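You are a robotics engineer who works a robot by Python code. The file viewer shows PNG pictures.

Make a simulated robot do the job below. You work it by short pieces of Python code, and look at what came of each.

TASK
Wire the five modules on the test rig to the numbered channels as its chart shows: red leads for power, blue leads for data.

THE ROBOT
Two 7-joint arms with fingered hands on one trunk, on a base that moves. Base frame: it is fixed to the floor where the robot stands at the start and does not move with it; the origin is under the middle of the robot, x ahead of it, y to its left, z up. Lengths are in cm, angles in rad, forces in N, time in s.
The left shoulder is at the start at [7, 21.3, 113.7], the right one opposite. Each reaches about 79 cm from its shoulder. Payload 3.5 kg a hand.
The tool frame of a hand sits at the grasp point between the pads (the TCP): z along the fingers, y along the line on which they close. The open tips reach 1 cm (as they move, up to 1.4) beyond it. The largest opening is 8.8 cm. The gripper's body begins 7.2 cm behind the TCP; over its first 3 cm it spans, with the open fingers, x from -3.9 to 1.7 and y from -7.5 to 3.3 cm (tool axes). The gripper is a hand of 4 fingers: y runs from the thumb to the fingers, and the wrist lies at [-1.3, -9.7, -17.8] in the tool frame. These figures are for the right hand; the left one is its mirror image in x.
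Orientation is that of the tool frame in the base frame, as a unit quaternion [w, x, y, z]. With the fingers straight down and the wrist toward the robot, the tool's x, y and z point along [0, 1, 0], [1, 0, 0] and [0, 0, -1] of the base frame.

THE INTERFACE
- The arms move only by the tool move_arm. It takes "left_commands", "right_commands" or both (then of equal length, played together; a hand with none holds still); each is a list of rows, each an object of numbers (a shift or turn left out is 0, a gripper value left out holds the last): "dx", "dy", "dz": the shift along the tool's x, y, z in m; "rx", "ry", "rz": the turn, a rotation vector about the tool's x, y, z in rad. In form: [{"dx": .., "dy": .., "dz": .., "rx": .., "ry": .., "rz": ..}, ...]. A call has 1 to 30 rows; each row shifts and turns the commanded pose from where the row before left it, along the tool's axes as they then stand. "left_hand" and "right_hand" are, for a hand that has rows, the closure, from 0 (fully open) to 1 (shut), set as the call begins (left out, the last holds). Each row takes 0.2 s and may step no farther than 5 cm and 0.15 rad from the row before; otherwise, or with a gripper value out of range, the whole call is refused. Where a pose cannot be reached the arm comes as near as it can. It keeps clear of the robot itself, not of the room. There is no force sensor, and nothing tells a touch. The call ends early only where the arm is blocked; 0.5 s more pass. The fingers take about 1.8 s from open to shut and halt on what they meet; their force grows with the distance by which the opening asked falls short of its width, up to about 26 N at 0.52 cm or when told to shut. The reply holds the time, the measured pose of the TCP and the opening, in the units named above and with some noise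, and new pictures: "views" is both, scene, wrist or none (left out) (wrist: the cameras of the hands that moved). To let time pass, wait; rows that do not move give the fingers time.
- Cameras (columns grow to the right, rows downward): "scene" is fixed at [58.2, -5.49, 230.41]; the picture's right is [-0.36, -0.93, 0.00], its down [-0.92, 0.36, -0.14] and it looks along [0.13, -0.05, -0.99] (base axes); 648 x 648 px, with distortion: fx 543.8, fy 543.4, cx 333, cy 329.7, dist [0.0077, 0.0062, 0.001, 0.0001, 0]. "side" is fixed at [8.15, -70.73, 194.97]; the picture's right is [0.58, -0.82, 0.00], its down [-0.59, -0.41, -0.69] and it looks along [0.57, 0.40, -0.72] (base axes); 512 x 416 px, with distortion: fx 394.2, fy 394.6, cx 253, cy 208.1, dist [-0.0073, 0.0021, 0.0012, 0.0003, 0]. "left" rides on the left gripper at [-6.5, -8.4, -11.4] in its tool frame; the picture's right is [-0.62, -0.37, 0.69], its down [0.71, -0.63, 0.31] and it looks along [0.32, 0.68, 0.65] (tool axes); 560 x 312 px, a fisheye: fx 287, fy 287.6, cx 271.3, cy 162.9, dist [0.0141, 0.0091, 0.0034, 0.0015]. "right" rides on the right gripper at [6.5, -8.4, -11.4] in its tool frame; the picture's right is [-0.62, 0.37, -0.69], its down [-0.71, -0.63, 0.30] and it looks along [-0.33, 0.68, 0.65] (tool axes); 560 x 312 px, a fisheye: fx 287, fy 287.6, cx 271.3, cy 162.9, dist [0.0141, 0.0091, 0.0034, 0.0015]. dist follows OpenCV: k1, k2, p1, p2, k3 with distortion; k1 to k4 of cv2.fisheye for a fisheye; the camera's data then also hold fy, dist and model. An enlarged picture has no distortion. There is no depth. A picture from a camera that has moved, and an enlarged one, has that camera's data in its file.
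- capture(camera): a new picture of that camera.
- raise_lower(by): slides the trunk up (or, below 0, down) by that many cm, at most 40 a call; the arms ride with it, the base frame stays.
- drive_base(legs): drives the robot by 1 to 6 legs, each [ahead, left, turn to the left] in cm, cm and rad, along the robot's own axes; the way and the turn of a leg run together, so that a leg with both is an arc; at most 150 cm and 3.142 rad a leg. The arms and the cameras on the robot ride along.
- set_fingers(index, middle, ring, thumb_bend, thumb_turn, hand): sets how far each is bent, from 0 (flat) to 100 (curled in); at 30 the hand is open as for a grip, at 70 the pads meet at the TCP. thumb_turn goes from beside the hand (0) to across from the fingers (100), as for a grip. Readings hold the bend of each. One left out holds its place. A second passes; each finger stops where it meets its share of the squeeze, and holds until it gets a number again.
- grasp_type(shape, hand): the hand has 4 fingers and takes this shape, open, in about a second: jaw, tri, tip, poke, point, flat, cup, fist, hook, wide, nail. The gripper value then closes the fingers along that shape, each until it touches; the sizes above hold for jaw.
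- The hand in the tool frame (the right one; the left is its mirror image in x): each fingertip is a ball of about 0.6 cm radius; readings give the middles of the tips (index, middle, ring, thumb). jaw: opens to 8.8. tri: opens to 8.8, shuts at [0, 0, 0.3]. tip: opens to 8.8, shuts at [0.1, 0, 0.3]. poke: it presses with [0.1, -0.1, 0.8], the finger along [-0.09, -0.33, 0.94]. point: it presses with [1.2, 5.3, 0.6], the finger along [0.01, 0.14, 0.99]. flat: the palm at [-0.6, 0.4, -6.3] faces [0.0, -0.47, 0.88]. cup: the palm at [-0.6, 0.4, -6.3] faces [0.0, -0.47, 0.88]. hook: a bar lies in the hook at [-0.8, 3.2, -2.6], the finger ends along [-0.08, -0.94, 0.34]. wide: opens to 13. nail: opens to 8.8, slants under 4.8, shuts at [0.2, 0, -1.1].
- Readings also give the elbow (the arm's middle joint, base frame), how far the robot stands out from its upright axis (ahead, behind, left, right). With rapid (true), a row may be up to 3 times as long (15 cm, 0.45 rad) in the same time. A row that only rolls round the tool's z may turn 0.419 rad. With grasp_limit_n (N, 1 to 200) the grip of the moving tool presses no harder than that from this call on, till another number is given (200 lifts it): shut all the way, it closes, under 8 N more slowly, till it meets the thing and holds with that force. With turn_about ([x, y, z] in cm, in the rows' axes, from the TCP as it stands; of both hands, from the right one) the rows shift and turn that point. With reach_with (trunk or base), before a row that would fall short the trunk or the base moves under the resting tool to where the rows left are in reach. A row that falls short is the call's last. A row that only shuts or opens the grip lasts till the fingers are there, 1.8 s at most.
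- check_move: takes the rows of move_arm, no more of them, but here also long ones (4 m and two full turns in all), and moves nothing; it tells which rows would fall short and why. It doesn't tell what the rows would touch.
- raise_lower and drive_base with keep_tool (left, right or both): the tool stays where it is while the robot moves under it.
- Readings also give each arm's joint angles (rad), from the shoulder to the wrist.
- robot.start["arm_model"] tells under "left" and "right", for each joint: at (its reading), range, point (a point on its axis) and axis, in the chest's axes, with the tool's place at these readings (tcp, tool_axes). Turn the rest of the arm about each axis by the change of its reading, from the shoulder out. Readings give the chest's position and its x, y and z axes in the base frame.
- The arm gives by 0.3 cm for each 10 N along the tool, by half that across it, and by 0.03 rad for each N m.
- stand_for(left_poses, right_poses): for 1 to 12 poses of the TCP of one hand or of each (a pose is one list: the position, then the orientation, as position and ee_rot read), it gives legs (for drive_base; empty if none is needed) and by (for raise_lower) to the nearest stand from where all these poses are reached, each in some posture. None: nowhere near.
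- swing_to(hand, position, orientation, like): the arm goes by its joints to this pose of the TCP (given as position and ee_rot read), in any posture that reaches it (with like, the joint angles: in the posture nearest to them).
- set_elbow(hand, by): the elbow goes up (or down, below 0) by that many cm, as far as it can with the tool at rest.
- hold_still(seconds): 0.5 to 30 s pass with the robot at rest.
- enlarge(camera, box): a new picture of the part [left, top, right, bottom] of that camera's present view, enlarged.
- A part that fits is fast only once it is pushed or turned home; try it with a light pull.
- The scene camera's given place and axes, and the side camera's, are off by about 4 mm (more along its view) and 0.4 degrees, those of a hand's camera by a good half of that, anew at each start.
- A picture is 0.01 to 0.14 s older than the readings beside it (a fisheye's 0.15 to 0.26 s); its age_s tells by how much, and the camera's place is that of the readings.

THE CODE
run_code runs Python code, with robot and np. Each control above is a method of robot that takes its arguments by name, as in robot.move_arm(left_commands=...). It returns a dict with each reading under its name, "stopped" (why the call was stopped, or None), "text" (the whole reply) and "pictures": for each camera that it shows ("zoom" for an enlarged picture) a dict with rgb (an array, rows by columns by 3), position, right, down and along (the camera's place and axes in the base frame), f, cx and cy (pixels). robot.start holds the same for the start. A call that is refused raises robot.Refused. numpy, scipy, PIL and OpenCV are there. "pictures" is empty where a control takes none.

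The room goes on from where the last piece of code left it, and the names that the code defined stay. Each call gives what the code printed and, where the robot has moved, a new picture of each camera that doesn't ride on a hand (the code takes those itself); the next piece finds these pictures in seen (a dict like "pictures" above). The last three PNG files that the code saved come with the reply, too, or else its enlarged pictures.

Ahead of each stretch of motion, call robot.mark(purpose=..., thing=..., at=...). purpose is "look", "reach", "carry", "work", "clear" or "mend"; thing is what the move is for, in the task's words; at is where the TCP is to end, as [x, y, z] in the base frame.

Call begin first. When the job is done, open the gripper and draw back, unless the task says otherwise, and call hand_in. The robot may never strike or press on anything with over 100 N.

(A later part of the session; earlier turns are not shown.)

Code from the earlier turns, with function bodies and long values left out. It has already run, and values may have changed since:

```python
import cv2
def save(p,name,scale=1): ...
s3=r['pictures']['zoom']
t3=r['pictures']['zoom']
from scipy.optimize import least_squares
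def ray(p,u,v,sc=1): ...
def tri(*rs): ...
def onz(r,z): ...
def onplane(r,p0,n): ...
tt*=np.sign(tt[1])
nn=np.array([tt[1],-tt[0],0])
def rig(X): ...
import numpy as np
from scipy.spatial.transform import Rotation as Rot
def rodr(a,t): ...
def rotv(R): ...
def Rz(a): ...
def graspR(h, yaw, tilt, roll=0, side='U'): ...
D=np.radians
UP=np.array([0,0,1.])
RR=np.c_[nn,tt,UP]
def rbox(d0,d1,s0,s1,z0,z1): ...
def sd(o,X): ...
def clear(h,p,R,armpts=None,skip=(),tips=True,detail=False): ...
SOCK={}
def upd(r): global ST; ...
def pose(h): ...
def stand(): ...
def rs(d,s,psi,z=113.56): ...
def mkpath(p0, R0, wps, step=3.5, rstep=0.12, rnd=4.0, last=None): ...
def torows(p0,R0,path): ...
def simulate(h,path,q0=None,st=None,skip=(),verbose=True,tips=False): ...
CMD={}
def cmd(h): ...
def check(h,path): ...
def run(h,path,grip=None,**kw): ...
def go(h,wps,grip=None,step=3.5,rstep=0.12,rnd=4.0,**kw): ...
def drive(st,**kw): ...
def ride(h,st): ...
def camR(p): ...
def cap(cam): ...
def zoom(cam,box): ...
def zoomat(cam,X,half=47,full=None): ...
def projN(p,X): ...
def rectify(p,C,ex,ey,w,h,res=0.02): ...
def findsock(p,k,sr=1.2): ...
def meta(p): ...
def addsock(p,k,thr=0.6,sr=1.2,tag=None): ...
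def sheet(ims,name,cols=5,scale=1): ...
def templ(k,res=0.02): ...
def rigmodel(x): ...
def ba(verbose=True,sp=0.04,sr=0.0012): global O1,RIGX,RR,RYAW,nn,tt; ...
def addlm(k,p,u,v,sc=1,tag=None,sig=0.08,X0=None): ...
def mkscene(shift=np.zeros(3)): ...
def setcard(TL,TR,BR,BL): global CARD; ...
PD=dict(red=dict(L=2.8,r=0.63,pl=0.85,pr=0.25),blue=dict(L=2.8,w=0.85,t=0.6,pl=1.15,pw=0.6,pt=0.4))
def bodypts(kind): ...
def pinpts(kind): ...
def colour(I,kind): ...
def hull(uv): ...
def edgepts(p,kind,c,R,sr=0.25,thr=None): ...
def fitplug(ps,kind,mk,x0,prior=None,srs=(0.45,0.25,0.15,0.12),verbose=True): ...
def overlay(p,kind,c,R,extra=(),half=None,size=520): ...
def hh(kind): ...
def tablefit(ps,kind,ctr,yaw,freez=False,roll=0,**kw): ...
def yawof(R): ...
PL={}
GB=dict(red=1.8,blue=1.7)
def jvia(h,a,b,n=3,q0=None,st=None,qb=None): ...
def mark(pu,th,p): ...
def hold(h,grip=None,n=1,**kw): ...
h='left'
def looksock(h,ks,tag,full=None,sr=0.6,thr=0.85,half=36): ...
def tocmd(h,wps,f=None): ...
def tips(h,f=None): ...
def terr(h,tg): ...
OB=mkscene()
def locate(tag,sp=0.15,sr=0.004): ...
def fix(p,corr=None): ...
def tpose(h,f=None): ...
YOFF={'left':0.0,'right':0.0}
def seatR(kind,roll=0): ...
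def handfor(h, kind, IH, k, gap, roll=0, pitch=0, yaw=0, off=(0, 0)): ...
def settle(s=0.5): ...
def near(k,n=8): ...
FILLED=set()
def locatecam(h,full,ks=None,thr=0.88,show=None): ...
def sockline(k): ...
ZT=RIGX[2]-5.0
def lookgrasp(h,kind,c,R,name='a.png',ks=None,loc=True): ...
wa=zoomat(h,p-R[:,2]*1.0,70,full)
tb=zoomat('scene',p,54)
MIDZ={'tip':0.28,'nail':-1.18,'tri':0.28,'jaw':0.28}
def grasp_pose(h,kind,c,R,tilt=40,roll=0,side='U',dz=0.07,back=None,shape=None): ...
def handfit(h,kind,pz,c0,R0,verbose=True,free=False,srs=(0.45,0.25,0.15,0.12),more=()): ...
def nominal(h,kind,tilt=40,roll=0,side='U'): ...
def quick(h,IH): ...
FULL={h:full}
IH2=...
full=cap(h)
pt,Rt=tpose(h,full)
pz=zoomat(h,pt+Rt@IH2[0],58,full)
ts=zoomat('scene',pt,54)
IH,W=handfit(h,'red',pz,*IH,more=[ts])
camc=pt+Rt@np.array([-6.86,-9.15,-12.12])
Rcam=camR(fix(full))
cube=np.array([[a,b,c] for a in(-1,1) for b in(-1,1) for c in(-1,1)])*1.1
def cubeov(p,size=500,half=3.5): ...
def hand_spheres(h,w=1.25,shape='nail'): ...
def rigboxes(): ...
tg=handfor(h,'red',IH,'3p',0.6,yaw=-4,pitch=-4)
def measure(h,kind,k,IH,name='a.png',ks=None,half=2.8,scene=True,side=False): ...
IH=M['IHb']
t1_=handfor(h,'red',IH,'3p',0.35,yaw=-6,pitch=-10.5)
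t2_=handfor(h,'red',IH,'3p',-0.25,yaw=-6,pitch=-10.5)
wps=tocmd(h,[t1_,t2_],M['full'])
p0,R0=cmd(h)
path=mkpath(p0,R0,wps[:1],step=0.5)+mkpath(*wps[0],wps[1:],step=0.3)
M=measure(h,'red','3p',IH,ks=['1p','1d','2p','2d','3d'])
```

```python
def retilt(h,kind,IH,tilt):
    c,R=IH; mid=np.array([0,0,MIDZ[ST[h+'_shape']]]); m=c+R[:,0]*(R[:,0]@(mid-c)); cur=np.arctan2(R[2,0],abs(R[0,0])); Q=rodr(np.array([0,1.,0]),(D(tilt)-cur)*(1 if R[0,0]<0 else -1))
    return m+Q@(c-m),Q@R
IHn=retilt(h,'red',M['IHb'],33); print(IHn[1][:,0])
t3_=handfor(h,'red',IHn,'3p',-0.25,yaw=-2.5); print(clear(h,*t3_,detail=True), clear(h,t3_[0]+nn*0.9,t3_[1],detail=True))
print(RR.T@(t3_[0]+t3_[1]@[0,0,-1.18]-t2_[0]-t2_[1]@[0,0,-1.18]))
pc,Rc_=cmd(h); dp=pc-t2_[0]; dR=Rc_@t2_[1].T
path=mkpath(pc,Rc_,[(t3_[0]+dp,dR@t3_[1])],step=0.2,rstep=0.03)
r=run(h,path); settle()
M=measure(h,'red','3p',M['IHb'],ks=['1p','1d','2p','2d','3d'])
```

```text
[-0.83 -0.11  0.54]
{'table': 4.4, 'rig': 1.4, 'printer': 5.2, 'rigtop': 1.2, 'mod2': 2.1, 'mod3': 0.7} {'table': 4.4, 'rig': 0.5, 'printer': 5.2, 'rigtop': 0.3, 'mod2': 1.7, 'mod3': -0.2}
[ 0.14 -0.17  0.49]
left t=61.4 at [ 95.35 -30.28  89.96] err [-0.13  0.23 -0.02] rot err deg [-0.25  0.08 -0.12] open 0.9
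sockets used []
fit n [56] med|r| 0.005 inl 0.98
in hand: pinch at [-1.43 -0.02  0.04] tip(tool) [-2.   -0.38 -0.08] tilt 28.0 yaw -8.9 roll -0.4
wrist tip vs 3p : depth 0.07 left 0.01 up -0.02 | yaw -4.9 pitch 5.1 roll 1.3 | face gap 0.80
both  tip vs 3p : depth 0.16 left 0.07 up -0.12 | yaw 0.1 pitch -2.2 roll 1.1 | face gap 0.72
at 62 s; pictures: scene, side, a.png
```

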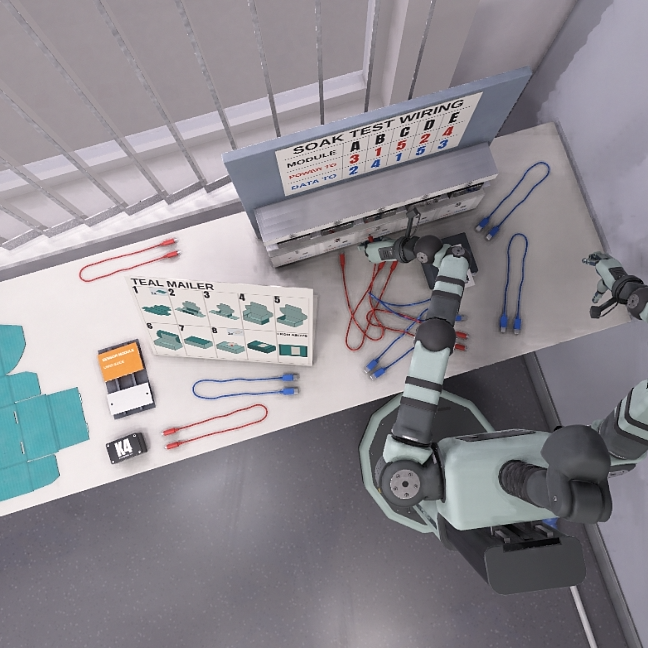

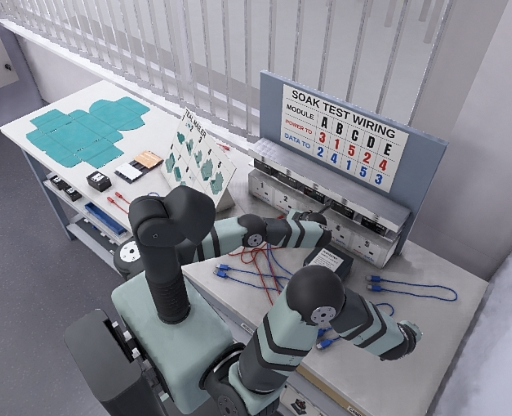

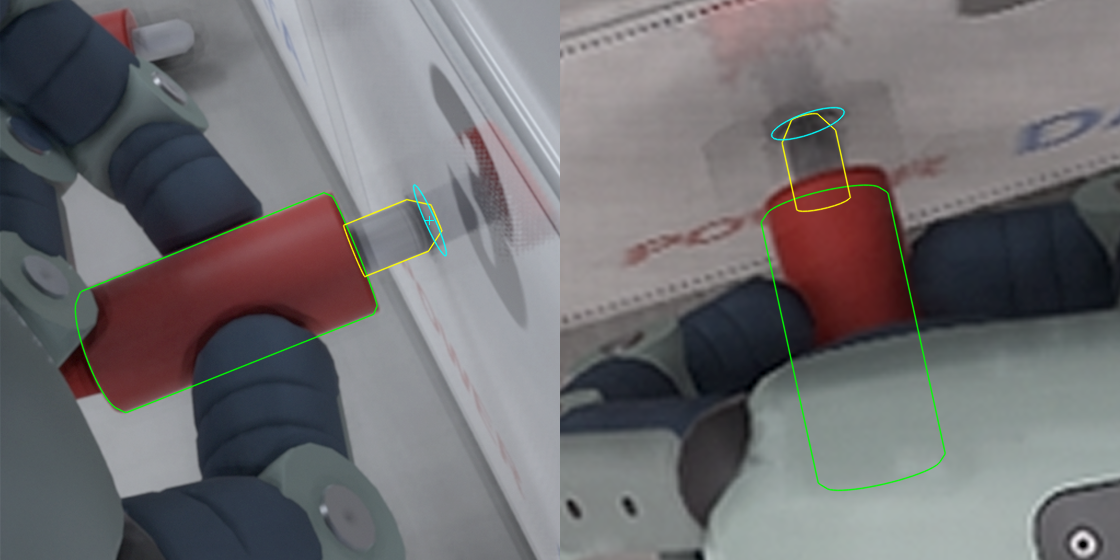

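```python
r=hold(h,1.0,n=2,grasp_limit_n=18)
pc,Rc_=cmd(h); piv=pc+Rc_@[0,0,-1.18]; Q=Rz(D(-2.0)); 
path=mkpath(pc,Rc_,[(piv+nn*0.65+Q@(pc-piv),Q@Rc_)],step=0.22,rstep=0.03)
r=run(h,path); r=settle(); print(r['left_fingertips'])
M=measure(h,'red','3p',M['IH'],ks=['1p','1d','2p','2d','3d'])
ts=zoomat('scene',SOCK['3p']-tt*4+UP*5,54); save(ts,'b.png',1.4)
```

```text
open 0.68 tips [-0.51, 0.86, -0.96] [-0.04, -1.14, -1.15] None
left t=64.4 at [ 95.69 -30.47  90.14] err [-0.44  0.11  0.16] rot err deg [-0.01 -0.06  0.28] open 0.68
[[-0.27, 0.88, -0.99], [0.58, -0.22, -4.99], [2.16, -0.27, -5.45], [-0.05, -1.09, -1.22]]
sockets used ['1d', '2p', '3d']
22 shift [0.05 0.01 0.03] rot [-0.03 -0.02  0.08] sig [0.05 0.05 0.04] [0.14 0.16 0.15] rms 0.001
fit n [56] med|r| 0.006 inl 0.97
in hand: pinch at [-1.29 -0.07  0.05] tip(tool) [-1.9  -0.33 -0.14] tilt 27.5 yaw -8.0 roll -0.3
wrist tip vs 3p : depth 0.40 left -0.03 up 0.05 | yaw -5.7 pitch 5.7 roll 1.4 | face gap 0.47
both  tip vs 3p : depth 0.42 left -0.03 up 0.05 | yaw -4.5 pitch 4.0 roll 1.3 | face gap 0.45
at 65 s; pictures: scene, side, a.png, b.png
```

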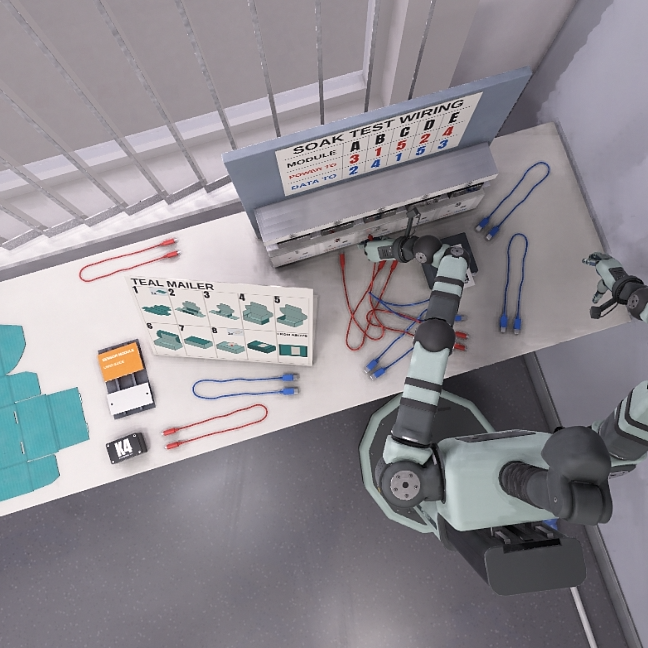

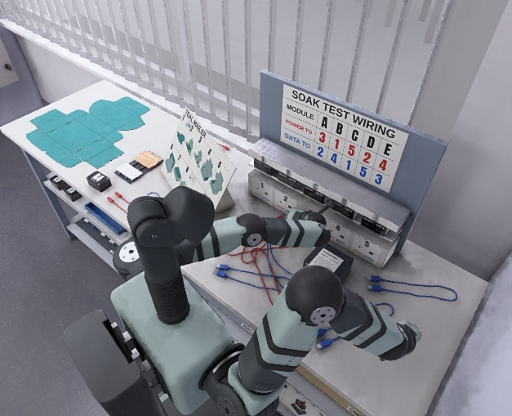

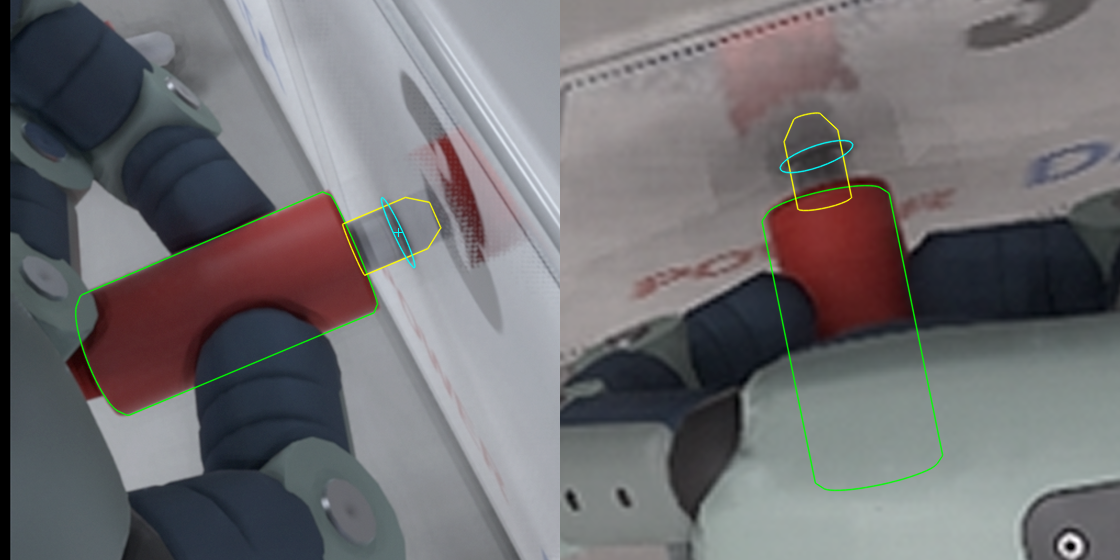

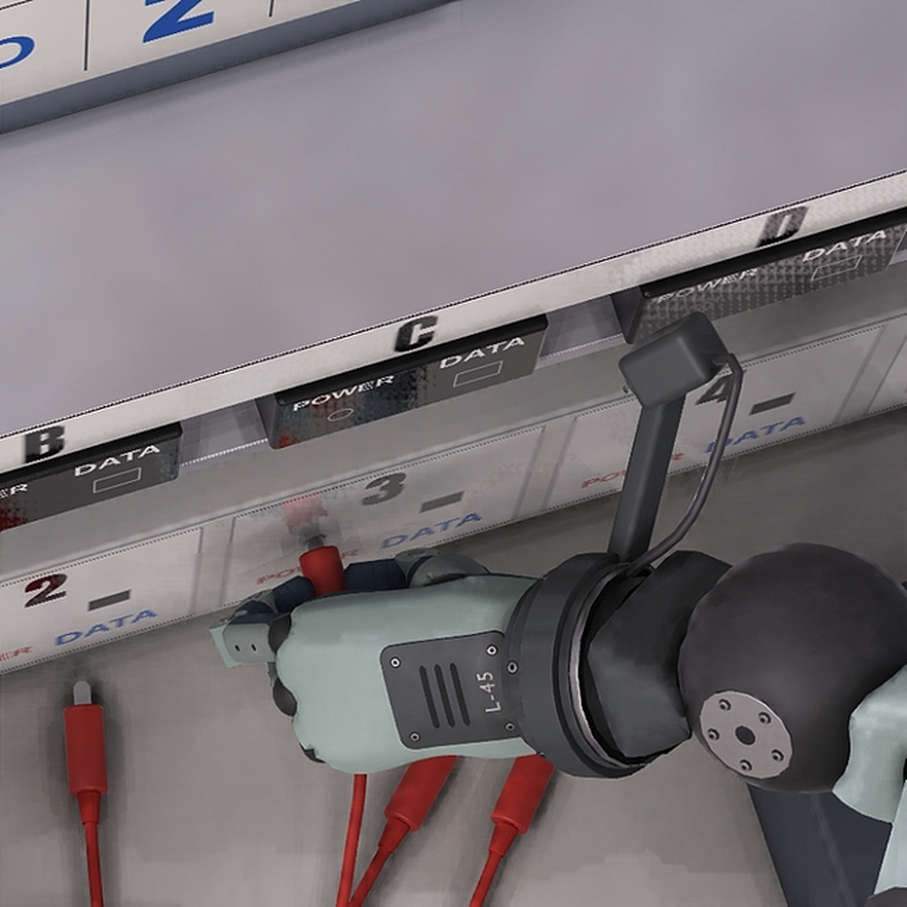

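```python
r=hold(h,1.0,n=1,grasp_limit_n=26)
pc,Rc_=cmd(h); a=pc-tt*0.15+UP*0.13
path=[(a,Rc_)]+mkpath(a,Rc_,[(a+nn*0.6,Rc_)],step=0.25)
r=run(h,path); r=settle(); print(r['left_fingertips'])
M=measure(h,'red','3p',M['IH'],ks=['1p','1d','2p','2d','3d']); print('cmd-true',RR.T@(CMD[h][0]-tpose(h,M['full'])[0]))
```

```text
open 0.69 tips [-0.27, 0.88, -0.99] [-0.05, -1.09, -1.22] None
left t=66.6 at [ 96.26 -30.55  90.09] err [-0.45  0.23 -0.02] rot err deg [-0.01 -0.06  0.28] open 0.58
[[-0.27, 0.88, -0.99], [0.58, -0.22, -4.99], [2.16, -0.27, -5.45], [0.04, -1.08, -1.28]]
sockets used ['3d']
23 shift [ 0.03 -0.06 -0.02] rot [-0.03 -0.02 -0.01] sig [0.06 0.07 0.14] [0.22 0.22 0.23] rms 0.000
fit n [51] med|r| 0.006 inl 0.98
in hand: pinch at [-1.25 -0.14  0.11] tip(tool) [-1.75 -0.17  0.05] tilt 32.3 yaw -5.6 roll -0.9
wrist tip vs 3p : depth 0.89 left 0.07 up -0.04 | yaw -3.1 pitch 1.0 roll 1.3 | face gap -0.01
both  tip vs 3p : depth 0.88 left -0.05 up 0.14 | yaw -5.0 pitch 3.8 roll 1.4 | face gap -0.00
cmd-true [ 0.39 -0.16 -0.06]
at 67 s; pictures: scene, side, a.png
```

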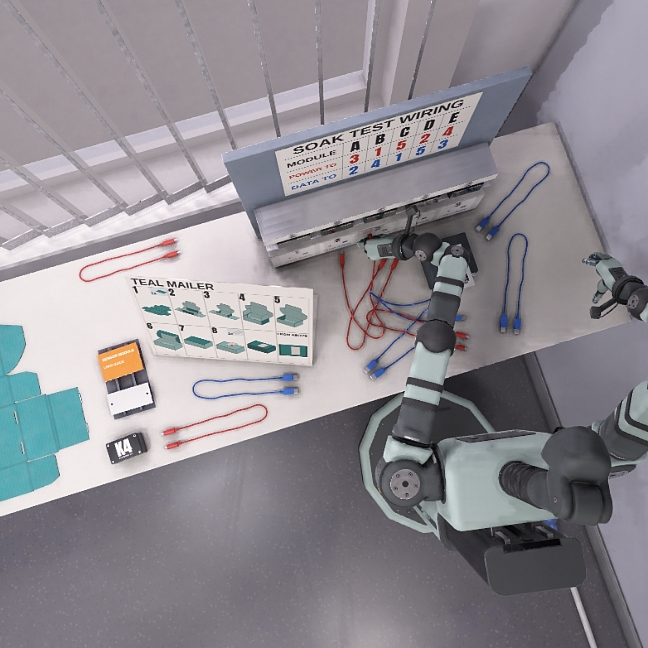

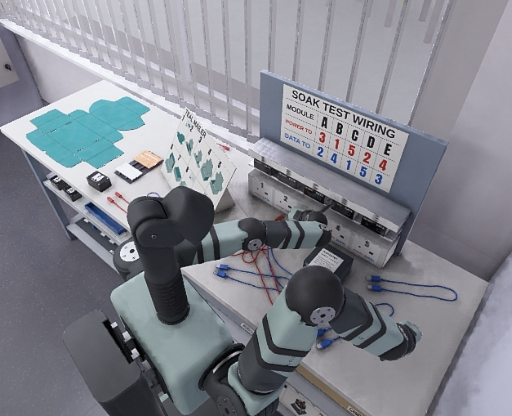

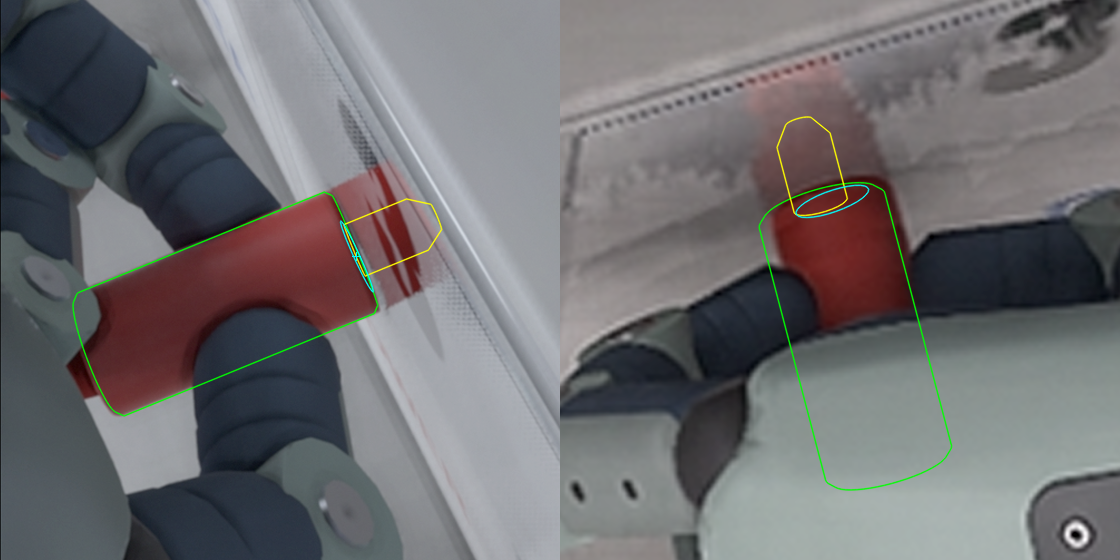

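```python
pc,Rc_=cmd(h); mark('work','red lead in channel 3 POWER, light pull',pc-nn*0.7)
r=run(h,[(pc-nn*0.35+tt*0.08,Rc_)]+[(pc-nn*0.35+tt*0.08,Rc_)]*2,grip=1.0,grasp_limit_n=2.5)
pc,Rc_=cmd(h); r=run(h,[(pc-nn*0.2,Rc_),(pc-nn*0.4,Rc_)]); r=settle(); print(r['left_fingertips'])
M=measure(h,'red','3p',M['IH'],ks=['1p','1d','2p','2d','3d']); print('cmd-true',RR.T@(CMD[h][0]-tpose(h,M['full'])[0]))
```

```text
left t=68.3 at [ 96.15 -30.39  90.23] err [-0.22  0.28  0.12] rot err deg [ 0.02 -0.06  0.17] open 0.62
left t=69.2 at [ 96.06 -30.4   90.16] err [0.09 0.24 0.05] rot err deg [ 0.02 -0.06  0.17] open 0.71
[[-0.27, 0.88, -0.99], [0.69, -0.39, -4.38], [2.07, -0.54, -5.05], [-0.11, -1.19, -1.17]]
sockets used ['2p', '3d']
24 shift [ 0.02 -0.01 -0.01] rot [-0.01 -0.01 -0.01] sig [0.05 0.06 0.05] [0.19 0.17 0.16] rms 0.000
fit n [54] med|r| 0.004 inl 0.98
in hand: pinch at [-1.45 -0.12  0.36] tip(tool) [-1.8  -0.16  0.34] tilt 31.5 yaw -3.1 roll -0.8
wrist tip vs 3p : depth 0.89 left 0.14 up -0.20 | yaw -0.8 pitch 1.8 roll 1.3 | face gap -0.02
both  tip vs 3p : depth 0.88 left -0.06 up 0.10 | yaw -3.5 pitch 5.8 roll 1.4 | face gap -0.01
cmd-true [-0.15 -0.15 -0.12]
at 70 s; pictures: scene, side, a.png
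```

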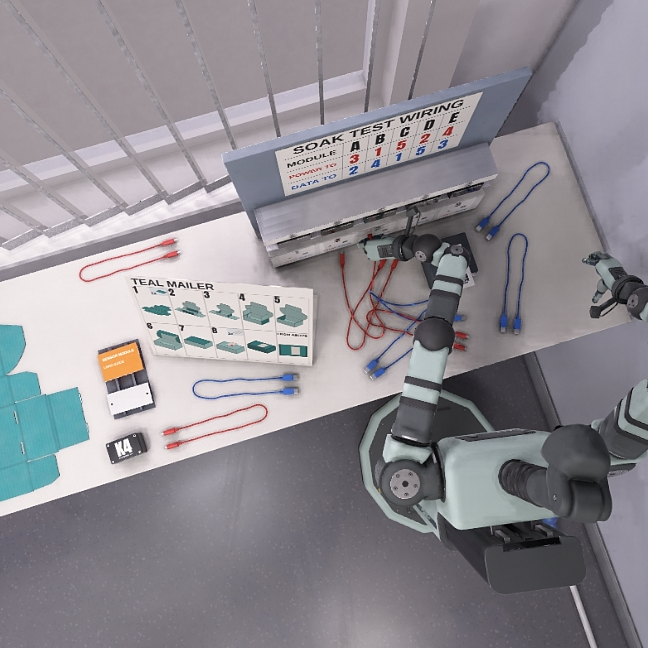

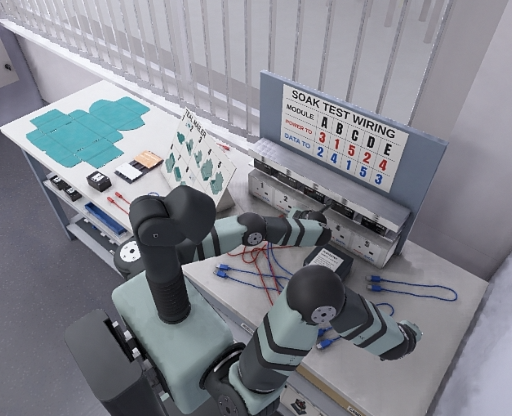

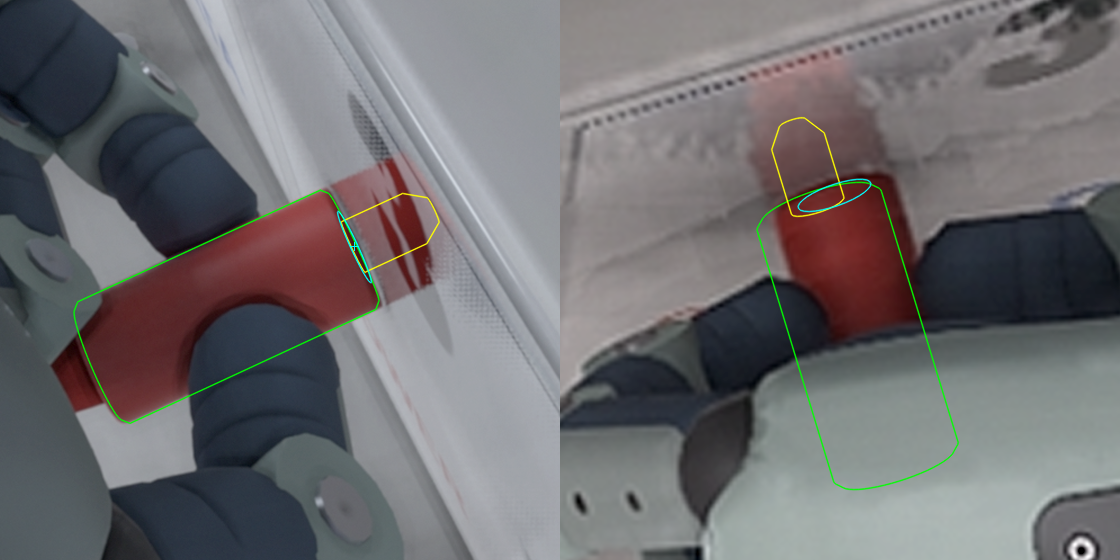

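```python
FILLED.add('3p')
f16=dict(wa); pt,Rt=tpose(h,wa)
def tl(X): return Rt.T@(X-pt)
cv=lambda u,v:((u+0.5)/3+170-0.5,(v+0.5)/3+170-0.5)
for nm,a,b in (('idx DIP pin',(340,125),(285,502)),('thumb IP pin',(672,817),(748,388)),('idx tip',(385,280),(378,497)),('thumb tip',(555,625),(622,440))):
    X,e=tri(ray(fix(wa),*a,1.7),ray(fix(tb),*cv(*b))); print(nm,tl(X),e)
o,d=ray(fix(wa),286,403,1.7); print('mid DIP pin',[tl(onplane((o,d),pt+Rt[:,0]*x,Rt[:,0])) for x in (0.1,0.3)])
print('scene px/cm',tb['f']*3/((pt-tb['position'])@tb['along']))
for nm,a in (('idx PIP pin',(232,558)),):
    print(nm,[tl(onplane(ray(fix(tb),*cv(*a)),pt+Rt[:,0]*x,Rt[:,0])) for x in (-0.8,-1.0)])
tq=zoom('scene',[150,330,310,490]); ims=[]
for nm,uv,yw,kind in (('r4a',(110,577),85,'red'),('r4b',(128,654),85,'red'),('b3a',(781,270),-110,'blue'),('b3b',(785,349),-110,'blue')):
    c0=onz(ray(fix(tq),*uv,1.4),ZT+0.8); z=zoomat('scene',c0,54); PL[nm]=tablefit([z],kind,c0,D(yw)); ims.append(overlay(z,kind,*PL[nm],size=360))
sheet(ims,'a.png',4)
```

```text
idx DIP pin [-0.69  3.14 -1.59] [0.013, 0.013]
thumb IP pin [-0.62 -3.77 -1.79] [0.024, 0.024]
idx tip [-0.22  1.74 -1.27] [0.042, 0.042]
thumb tip [-0.17 -1.9  -1.33] [0.004, 0.004]
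mid DIP pin [array([ 0.1 ,  0.09, -2.87]), array([ 0.3 ,  0.35, -2.61])]
scene px/cm 68.18641644607543
idx PIP pin [array([-0.8 ,  4.27, -3.24]), array([-1.  ,  4.33, -3.7 ])]
fit n [75] med|r| 0.013 inl 1.00
red centre [68.03 36.62 86.78] yaw 84.4 pitch 0.0
fit n [75] med|r| 0.013 inl 1.00
red centre [64.44 36.97 86.78] yaw 84.5 pitch 0.0
fit n [70] med|r| 0.006 inl 0.99
blue centre [69.78  3.07 86.73] yaw -108.0 pitch -0.0
fit n [71] med|r| 0.008 inl 0.99
blue centre [66.36  4.21 86.73] yaw -108.2 pitch -0.0
at 70 s; pictures: a.png
```

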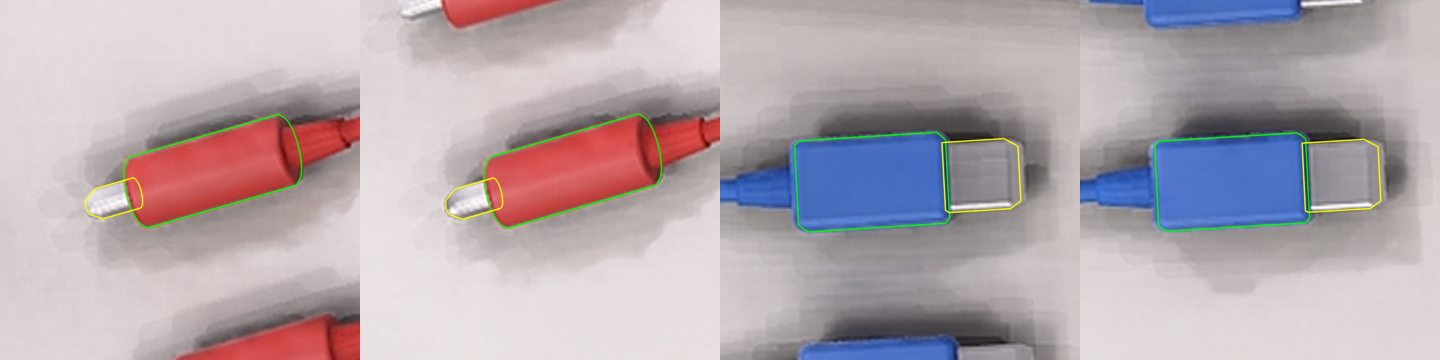

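```python
GB.update(red=2.15,blue=2.0); PD['blue'].update(L=2.68,w=0.79,t=0.6,pl=1.3)
def plugbox(k): 
    s,z=rig(SOCK[k])[1:]; w=0.65 if k[1]=='p' else 0.8; OB['plug'+k]=rbox(0,3.6,s-w,s+w,z-0.62,z+0.62)
def best(h):
    a=tpose(h); b=pose(h); return (a[0]+b[0])/2,a[1]@Rot.from_rotvec(0.3*rotv(a[1].T@b[1])).as_matrix()
def tocmd(h,wps,f=None):
    p,R=tpose(h,f) if f is not None and 'dx' in f else best(h); pc,Rc=cmd(h); dp=pc-p; dR=Rc@R.T
    return [(np.array(a)+dp,dR@B) for a,B in wps]
def handfit(h,kind,pz,c0,R0,verbose=True,free=False,srs=(0.45,0.25,0.15,0.12),more=()):
    pt,Rt=tpose(h,pz); ft=np.array(ST[h+'_fingertips'])[[0,3]]; mid=np.array([0,ft[:,1].mean(),MIDZ[ST[h+'_shape']]]); ax=np.array([0,1.,0])
    m0=c0-R0[:,0]*GB[kind]
    def loc(x):
        R=R0@Rot.from_rotvec(x[3:6]).as_matrix(); return m0+R0@x[:3]+R[:,0]*GB[kind],R
    def mk(x): c,R=loc(x); return pt+Rt@c,Rt@R
    def prior(x):
        c,R=loc(x); q=R.T@(mid-c); a=R.T@ax
        return np.array([(q[1]-YOFF[h])/(0.5 if free else 0.06),(q[2]-ZOFF[ST[h+'_shape']])/0.15,a[0]/(0.2 if free else 0.05),(x[3]/0.001 if kind=='red' else a[2]/(0.2 if free else 0.05)),x[4]/0.3,x[6]/0.015])
    x=fitplug([pz]+list(more),kind,mk,np.zeros(7),prior,verbose=verbose,srs=srs,bias=6); c,R=loc(x)
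    if verbose: print('in hand: pinch at',R.T@(mid-c),'tip(tool)',c+R[:,0]*PD[kind]['pl'],'tilt %.1f'%np.degrees(np.arctan2(R[2,0],abs(R[0,0]))),'yaw %.1f'%np.degrees(np.arcsin(R[1,0])),'roll %.1f'%np.degrees(np.arcsin((R.T@ax)[2])),'bias %.3f'%x[6])
    return (c,R),mk(x)
ZOFF={'nail':-0.08,'tip':0.1}
def fitplug(ps,kind,mk,x0,prior=None,srs=(0.45,0.25,0.15,0.12),verbose=True,bias=None):
    x=np.array(x0,float)
    for sr in srs:
        c,R=mk(x); E=[(fix(p),edgepts(p,kind,c,R,sr)) for p in ps]; E=[(q,np.array([e[0] for e in L]),np.array([e[1] for e in L]),np.array([e[2] for e in L]),L[0][3]) for q,L in E if len(L)>4]
        if not E or E[0][0]['cam']!=ps[0]['cam']: raise RuntimeError('plug not found')
        cs=max(1.0,sr/0.1)
        def res(x,raw=False):
            c,R=mk(x); r=np.concatenate([(((projN(q,c+V@R.T)-U)*N).sum(1)/ppc+(x[bias] if bias and q['cam'] in('left','right') else 0))/0.02 for q,V,U,N,ppc in E])
            if raw: return r
            r=np.sign(r)*cs*np.sqrt(np.log1p((r/cs)**2))
            return np.r_[r,prior(x)] if prior is not None else r
        x=least_squares(res,x).x
    r=res(x,True)
    if verbose: print('fit n',[len(e[1]) for e in E],'med|r| %.3f'%(np.median(np.abs(r))*0.02),'inl %.2f'%(np.abs(r)<2).mean())
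    return x
p0,R0=cmd(h); g,G=grasp_pose(h,'red',*PL['r4a'],tilt=35,dz=0.0)
a=(p0+UP*2.5-nn*1.5,R0); b=(np.array([76,-22,101.]),Rz(D(25))@R0); c=(np.array([63,2,101.]),Rz(D(60))@R0); d_=(g+UP*7-PL['r4a'][1][:,0]*2,G)
path=mkpath(p0,R0,[a,b,c,d_,(g+UP*2.2,G)],step=4.2,rstep=0.13)
plugbox('3p'); simulate(h,path[2:]); print(check(h,path)); print(clear(h,g,G,detail=True))
```

```text
left 21 rows; worst clr (2.41, 'table', 20) min margin 0.08 max err 0.00 q [ 1.77  0.77 -0.51  0.88  0.79 -0.87  2.01] elbow [ 64.     3.28 115.02]
every row is in reach
left 
{'table': 0.1, 'tray': 4.5}
at 70 s; pictures: scene, side
```

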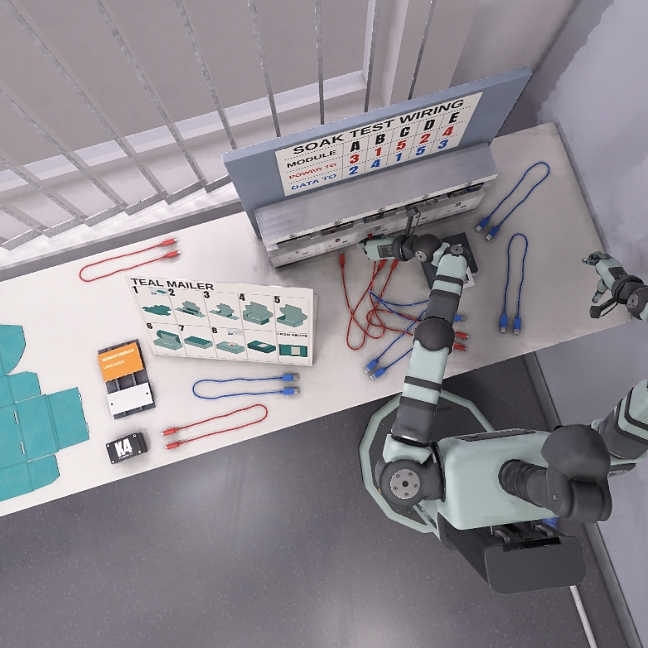

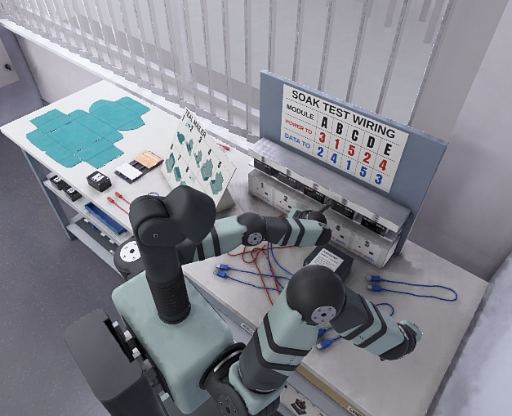

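```python
mark('clear','red lead in channel 3 POWER',a[0]); hold(h,0.79,grasp_limit_n=5)
mark('reach','red lead for module B power, first plug',g+UP*2.2)
r=run(h,path); r=settle()
def hoverfit(h,kind,W,name='a.png',extra_ims=()):
    full=cap(h); FULL[h]=full; c,R=W; pz=zoomat(h,c-R[:,0]*1.2,58,full)
    pb,Rb=best(h); pc_,Rc_=tpose(h,full); Rcam=camR(full); d0=pb-pc_
    def mk(x):
        Q=Rz(x[3]); return c-x[:3]+(Q-np.eye(3))@R[:,0]*PD[kind]['L']/2,Q@R
    x=fitplug([pz],kind,mk,np.r_[d0,0,0],lambda x:np.r_[(x[:3]-d0)/np.array([0.13,0.13,0.1]),x[3]/0.03,x[4]/0.015],bias=4)
    pz['dx']=full['dx']=np.r_[Rcam.T@x[:3],0,0,0]; Q=Rz(x[3]); W2=(c+(Q-np.eye(3))@R[:,0]*PD[kind]['L']/2,Q@R)
    print('camera shift',x[:3],'prior',d0,'dyaw %.1f'%np.degrees(x[3]),'tips in plug frame',[W2[1].T@(t-W2[0]) for t in tips(h,full)])
    if name: sheet([overlay(pz,kind,*W2,extra=tips(h,full),size=560,half=3.6)]+list(extra_ims),name,3)
    return W2,full
ts=zoom('scene',[320,205,440,325])
W2,full=hoverfit(h,'red',PL['r4a'],extra_ims=[ts['rgb']])
```

```text
open 1.89 tips [-0.19, 1.5, -1.02] [-0.11, -1.59, -1.11] None
left t=76.3 at [68.03 36.97 87.95] err [ 0.    0.43 -0.06] rot err deg [-0.34 -0.02  0.11] open 1.88
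fit n [58] med|r| 0.003 inl 0.98
camera shift [-0.17 -0.04 -0.07] prior [-0.03  0.05  0.02] dyaw 0.3 tips in plug frame [array([-1.67,  1.68,  1.99]), array([-1.79, -1.43,  2.  ])]
at 77 s; pictures: scene, side, a.png
```

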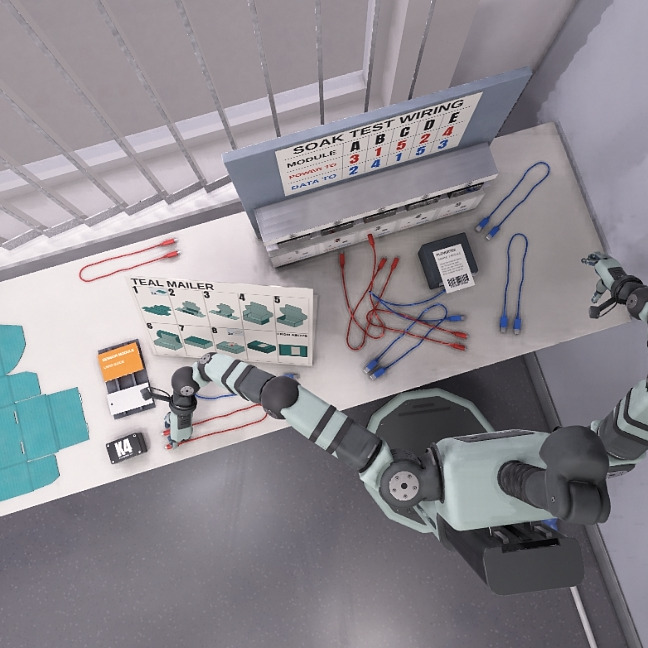

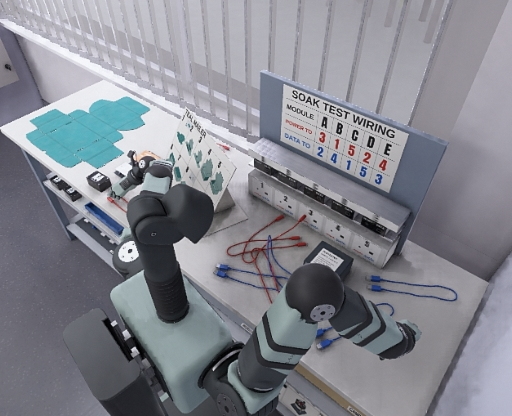

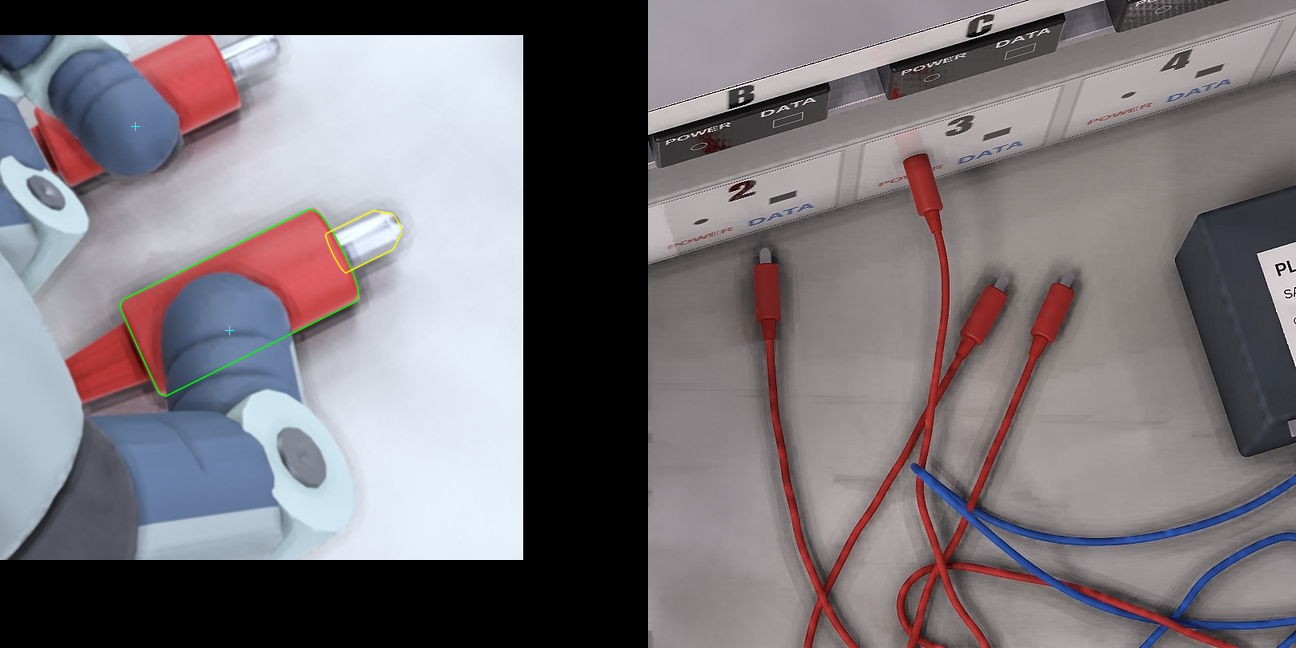

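```python
def descend(h,kind,W,full,tilt=35,lat=0.0,dz=-0.08,roll=0,dyaw=0,back=None):
    g,G=grasp_pose(h,kind,*W,tilt=tilt,dz=dz,roll=roll,back=back); g=g+W[1][:,1]*lat
    if dyaw:
        m=g+G@np.array([0,0,MIDZ[ST[h+'_shape']]]); Q=Rz(D(dyaw)); g=m+Q@(g-m); G=Q@G
    wps=tocmd(h,[(g+UP*1.4,G),(g,G)],full); p0,R0=cmd(h); path=mkpath(p0,R0,wps[:1],step=1.2)+mkpath(*wps[0],wps[1:],step=0.7)
    run(h,path); return g,G
def inhand(h,kind,IH,name='a.png',scene=False):
    f=cap(h); FULL[h]=f; pt,Rt=tpose(h,f); z=zoomat(h,pt+Rt@(IH[0]-IH[1][:,0]*0.9),58,f); IH2,W=handfit(h,kind,z,*IH); I=overlay(z,kind,*W,size=480,half=2.8)
    if name: sheet([I],name)
    return IH2,I
mark('reach','red lead for module B power, first plug',g)
g,G=descend(h,'red',W2,full,lat=-0.15); r=settle()
W3,full=hoverfit(h,'red',W2); print(r['left_fingertips'])
```

```text
left t=78.0 at [68.23 36.69 85.84] err [-0.08  0.41 -0.1 ] rot err deg [-0.61 -0.1  -0.17] open 1.87
fit n [75] med|r| 0.005 inl 0.91
camera shift [0.03 0.12 0.07] prior [0.01 0.06 0.05] dyaw 6.0 tips in plug frame [array([-1.62,  1.34, -0.03]), array([-1.96, -1.77,  0.03])]
[[-0.19, 1.52, -1.04], [0.81, -0.31, -4.03], [2.21, -0.62, -4.72], [-0.22, -1.61, -1.09]]
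at 78 s; pictures: scene, side, a.png
```

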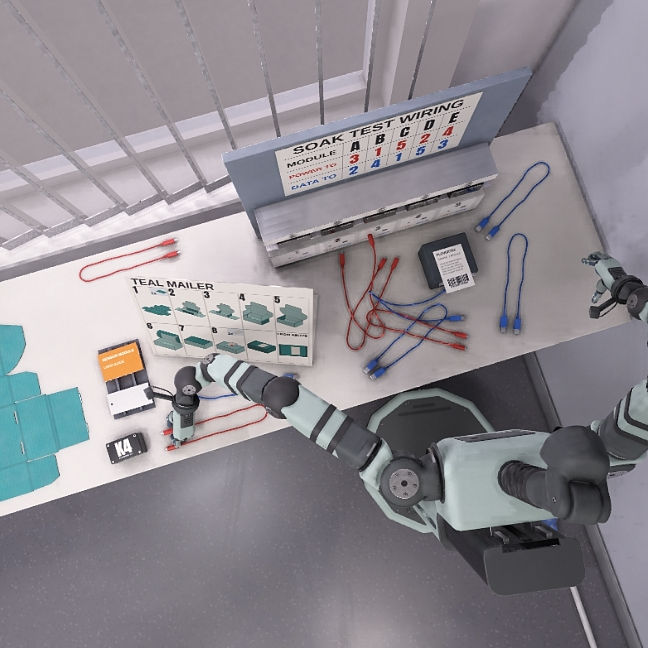

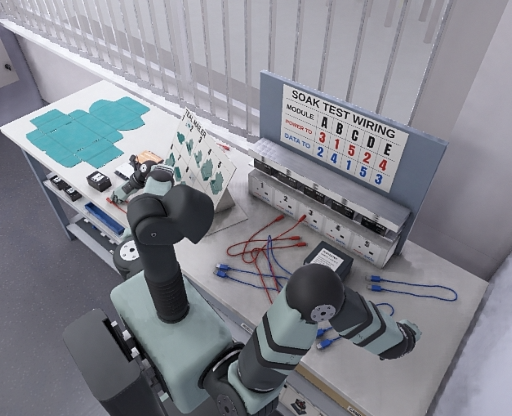

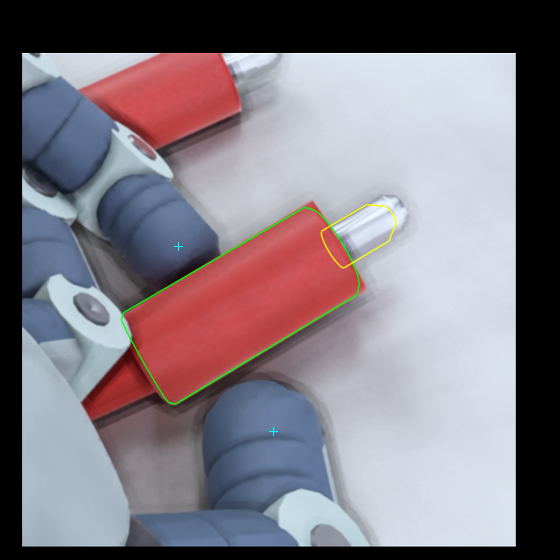

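```python
MID={'nail':np.array([-0.17,0,-1.14]),'tip':np.array([-0.04,0,0.28])}
def midof(h,shape=None):
    m=MID[shape or ST[h+'_shape']].copy()
    if h=='right': m[0]*=-1
    return m
pt,Rt=tpose(h,full); z=zoomat(h,W3[0]-W3[1][:,0]*1.2,58,full); z['dx']=full['dx']
IH0=(Rt.T@(W3[0]-pt),Rt.T@W3[1]); IH2,W=handfit(h,'red',z,*IH0,free=True); print('pitch',np.degrees(np.arcsin(W[1][2,0])),'yaw',np.degrees(yawof(W[1])),'rear z',(W[0]-W[1][:,0]*2.79)[2]-ZT)
I=overlay(z,'red',*W,size=800,half=3.4,extra=[pt+Rt@np.array([0.8,0.3,-2.7]),pt+Rt@np.array([0.25,0.3,-2.7])]); sheet([I],'a.png')
```

```text
fit n [73] med|r| 0.002 inl 0.97
in hand: pinch at [-2.04 -0.12 -0.12] tip(tool) [-2.7   0.07 -0.05] tilt 25.2 yaw -0.1 roll -0.6 bias -0.003
pitch 9.481106159290427 yaw 84.41013818536668 rear z 0.6226551065960848
at 78 s; pictures: a.png
```

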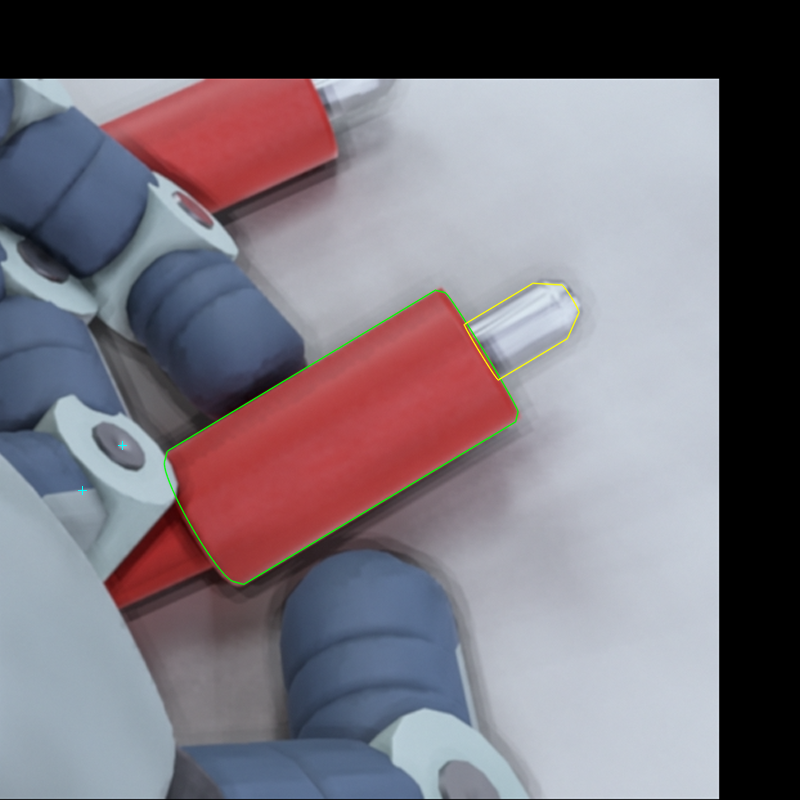

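```python
def grasp_pose(h,kind,c,R,tilt=40,roll=0,side='U',dz=0.07,back=None,shape=None):
    G=graspR(h,yawof(R),D(tilt),D(roll),side); m=c-R[:,0]*(back or GB[kind])+UP*dz; return m-G@midof(h,shape),G
hold(h,1.0,grasp_limit_n=5)
p0,R0=cmd(h); mark('carry','red lead into channel 1 POWER',p0+UP*3)
r=run(h,[(p0+UP*d,R0) for d in (0.6,1.4,2.2,3.0)],grip=1.0,grasp_limit_n=20); r=settle(); print(r['left_fingertips'],r['left_bend'])
IH,I1=inhand(h,'red',IH2,None); r=settle(1.0); print(r['left_fingertips']); IH,I2=inhand(h,'red',IH,None); sheet([I1,I2],'a.png')
```

```text
open 0.89 tips [-0.27, 0.89, -1.08] [-0.25, -1.31, -1.24] None
left t=81.6 at [68.28 36.5  88.74] err [-0.03  0.22 -0.2 ] rot err deg [-0.69 -0.17 -0.2 ] open 0.73
[[-0.25, 0.77, -1.04], [0.76, -0.16, -4.94], [2.09, -0.35, -5.55], [-0.21, -1.24, -1.23]] [74.0, 100.0, 100.0, 50.0, 100.0]
fit n [61] med|r| 0.002 inl 1.00
in hand: pinch at [-2.02 -0.01 -0.21] tip(tool) [-2.63 -0.41  0.05] tilt 29.2 yaw -3.6 roll -0.7 bias -0.005
[[-0.25, 0.77, -1.04], [0.76, -0.16, -4.94], [2.09, -0.35, -5.55], [-0.21, -1.24, -1.23]]
fit n [61] med|r| 0.002 inl 1.00
in hand: pinch at [-2.02 -0.01 -0.22] tip(tool) [-2.63 -0.4   0.04] tilt 29.2 yaw -3.6 roll -0.7 bias -0.006
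at 83 s; pictures: scene, side, a.png
```

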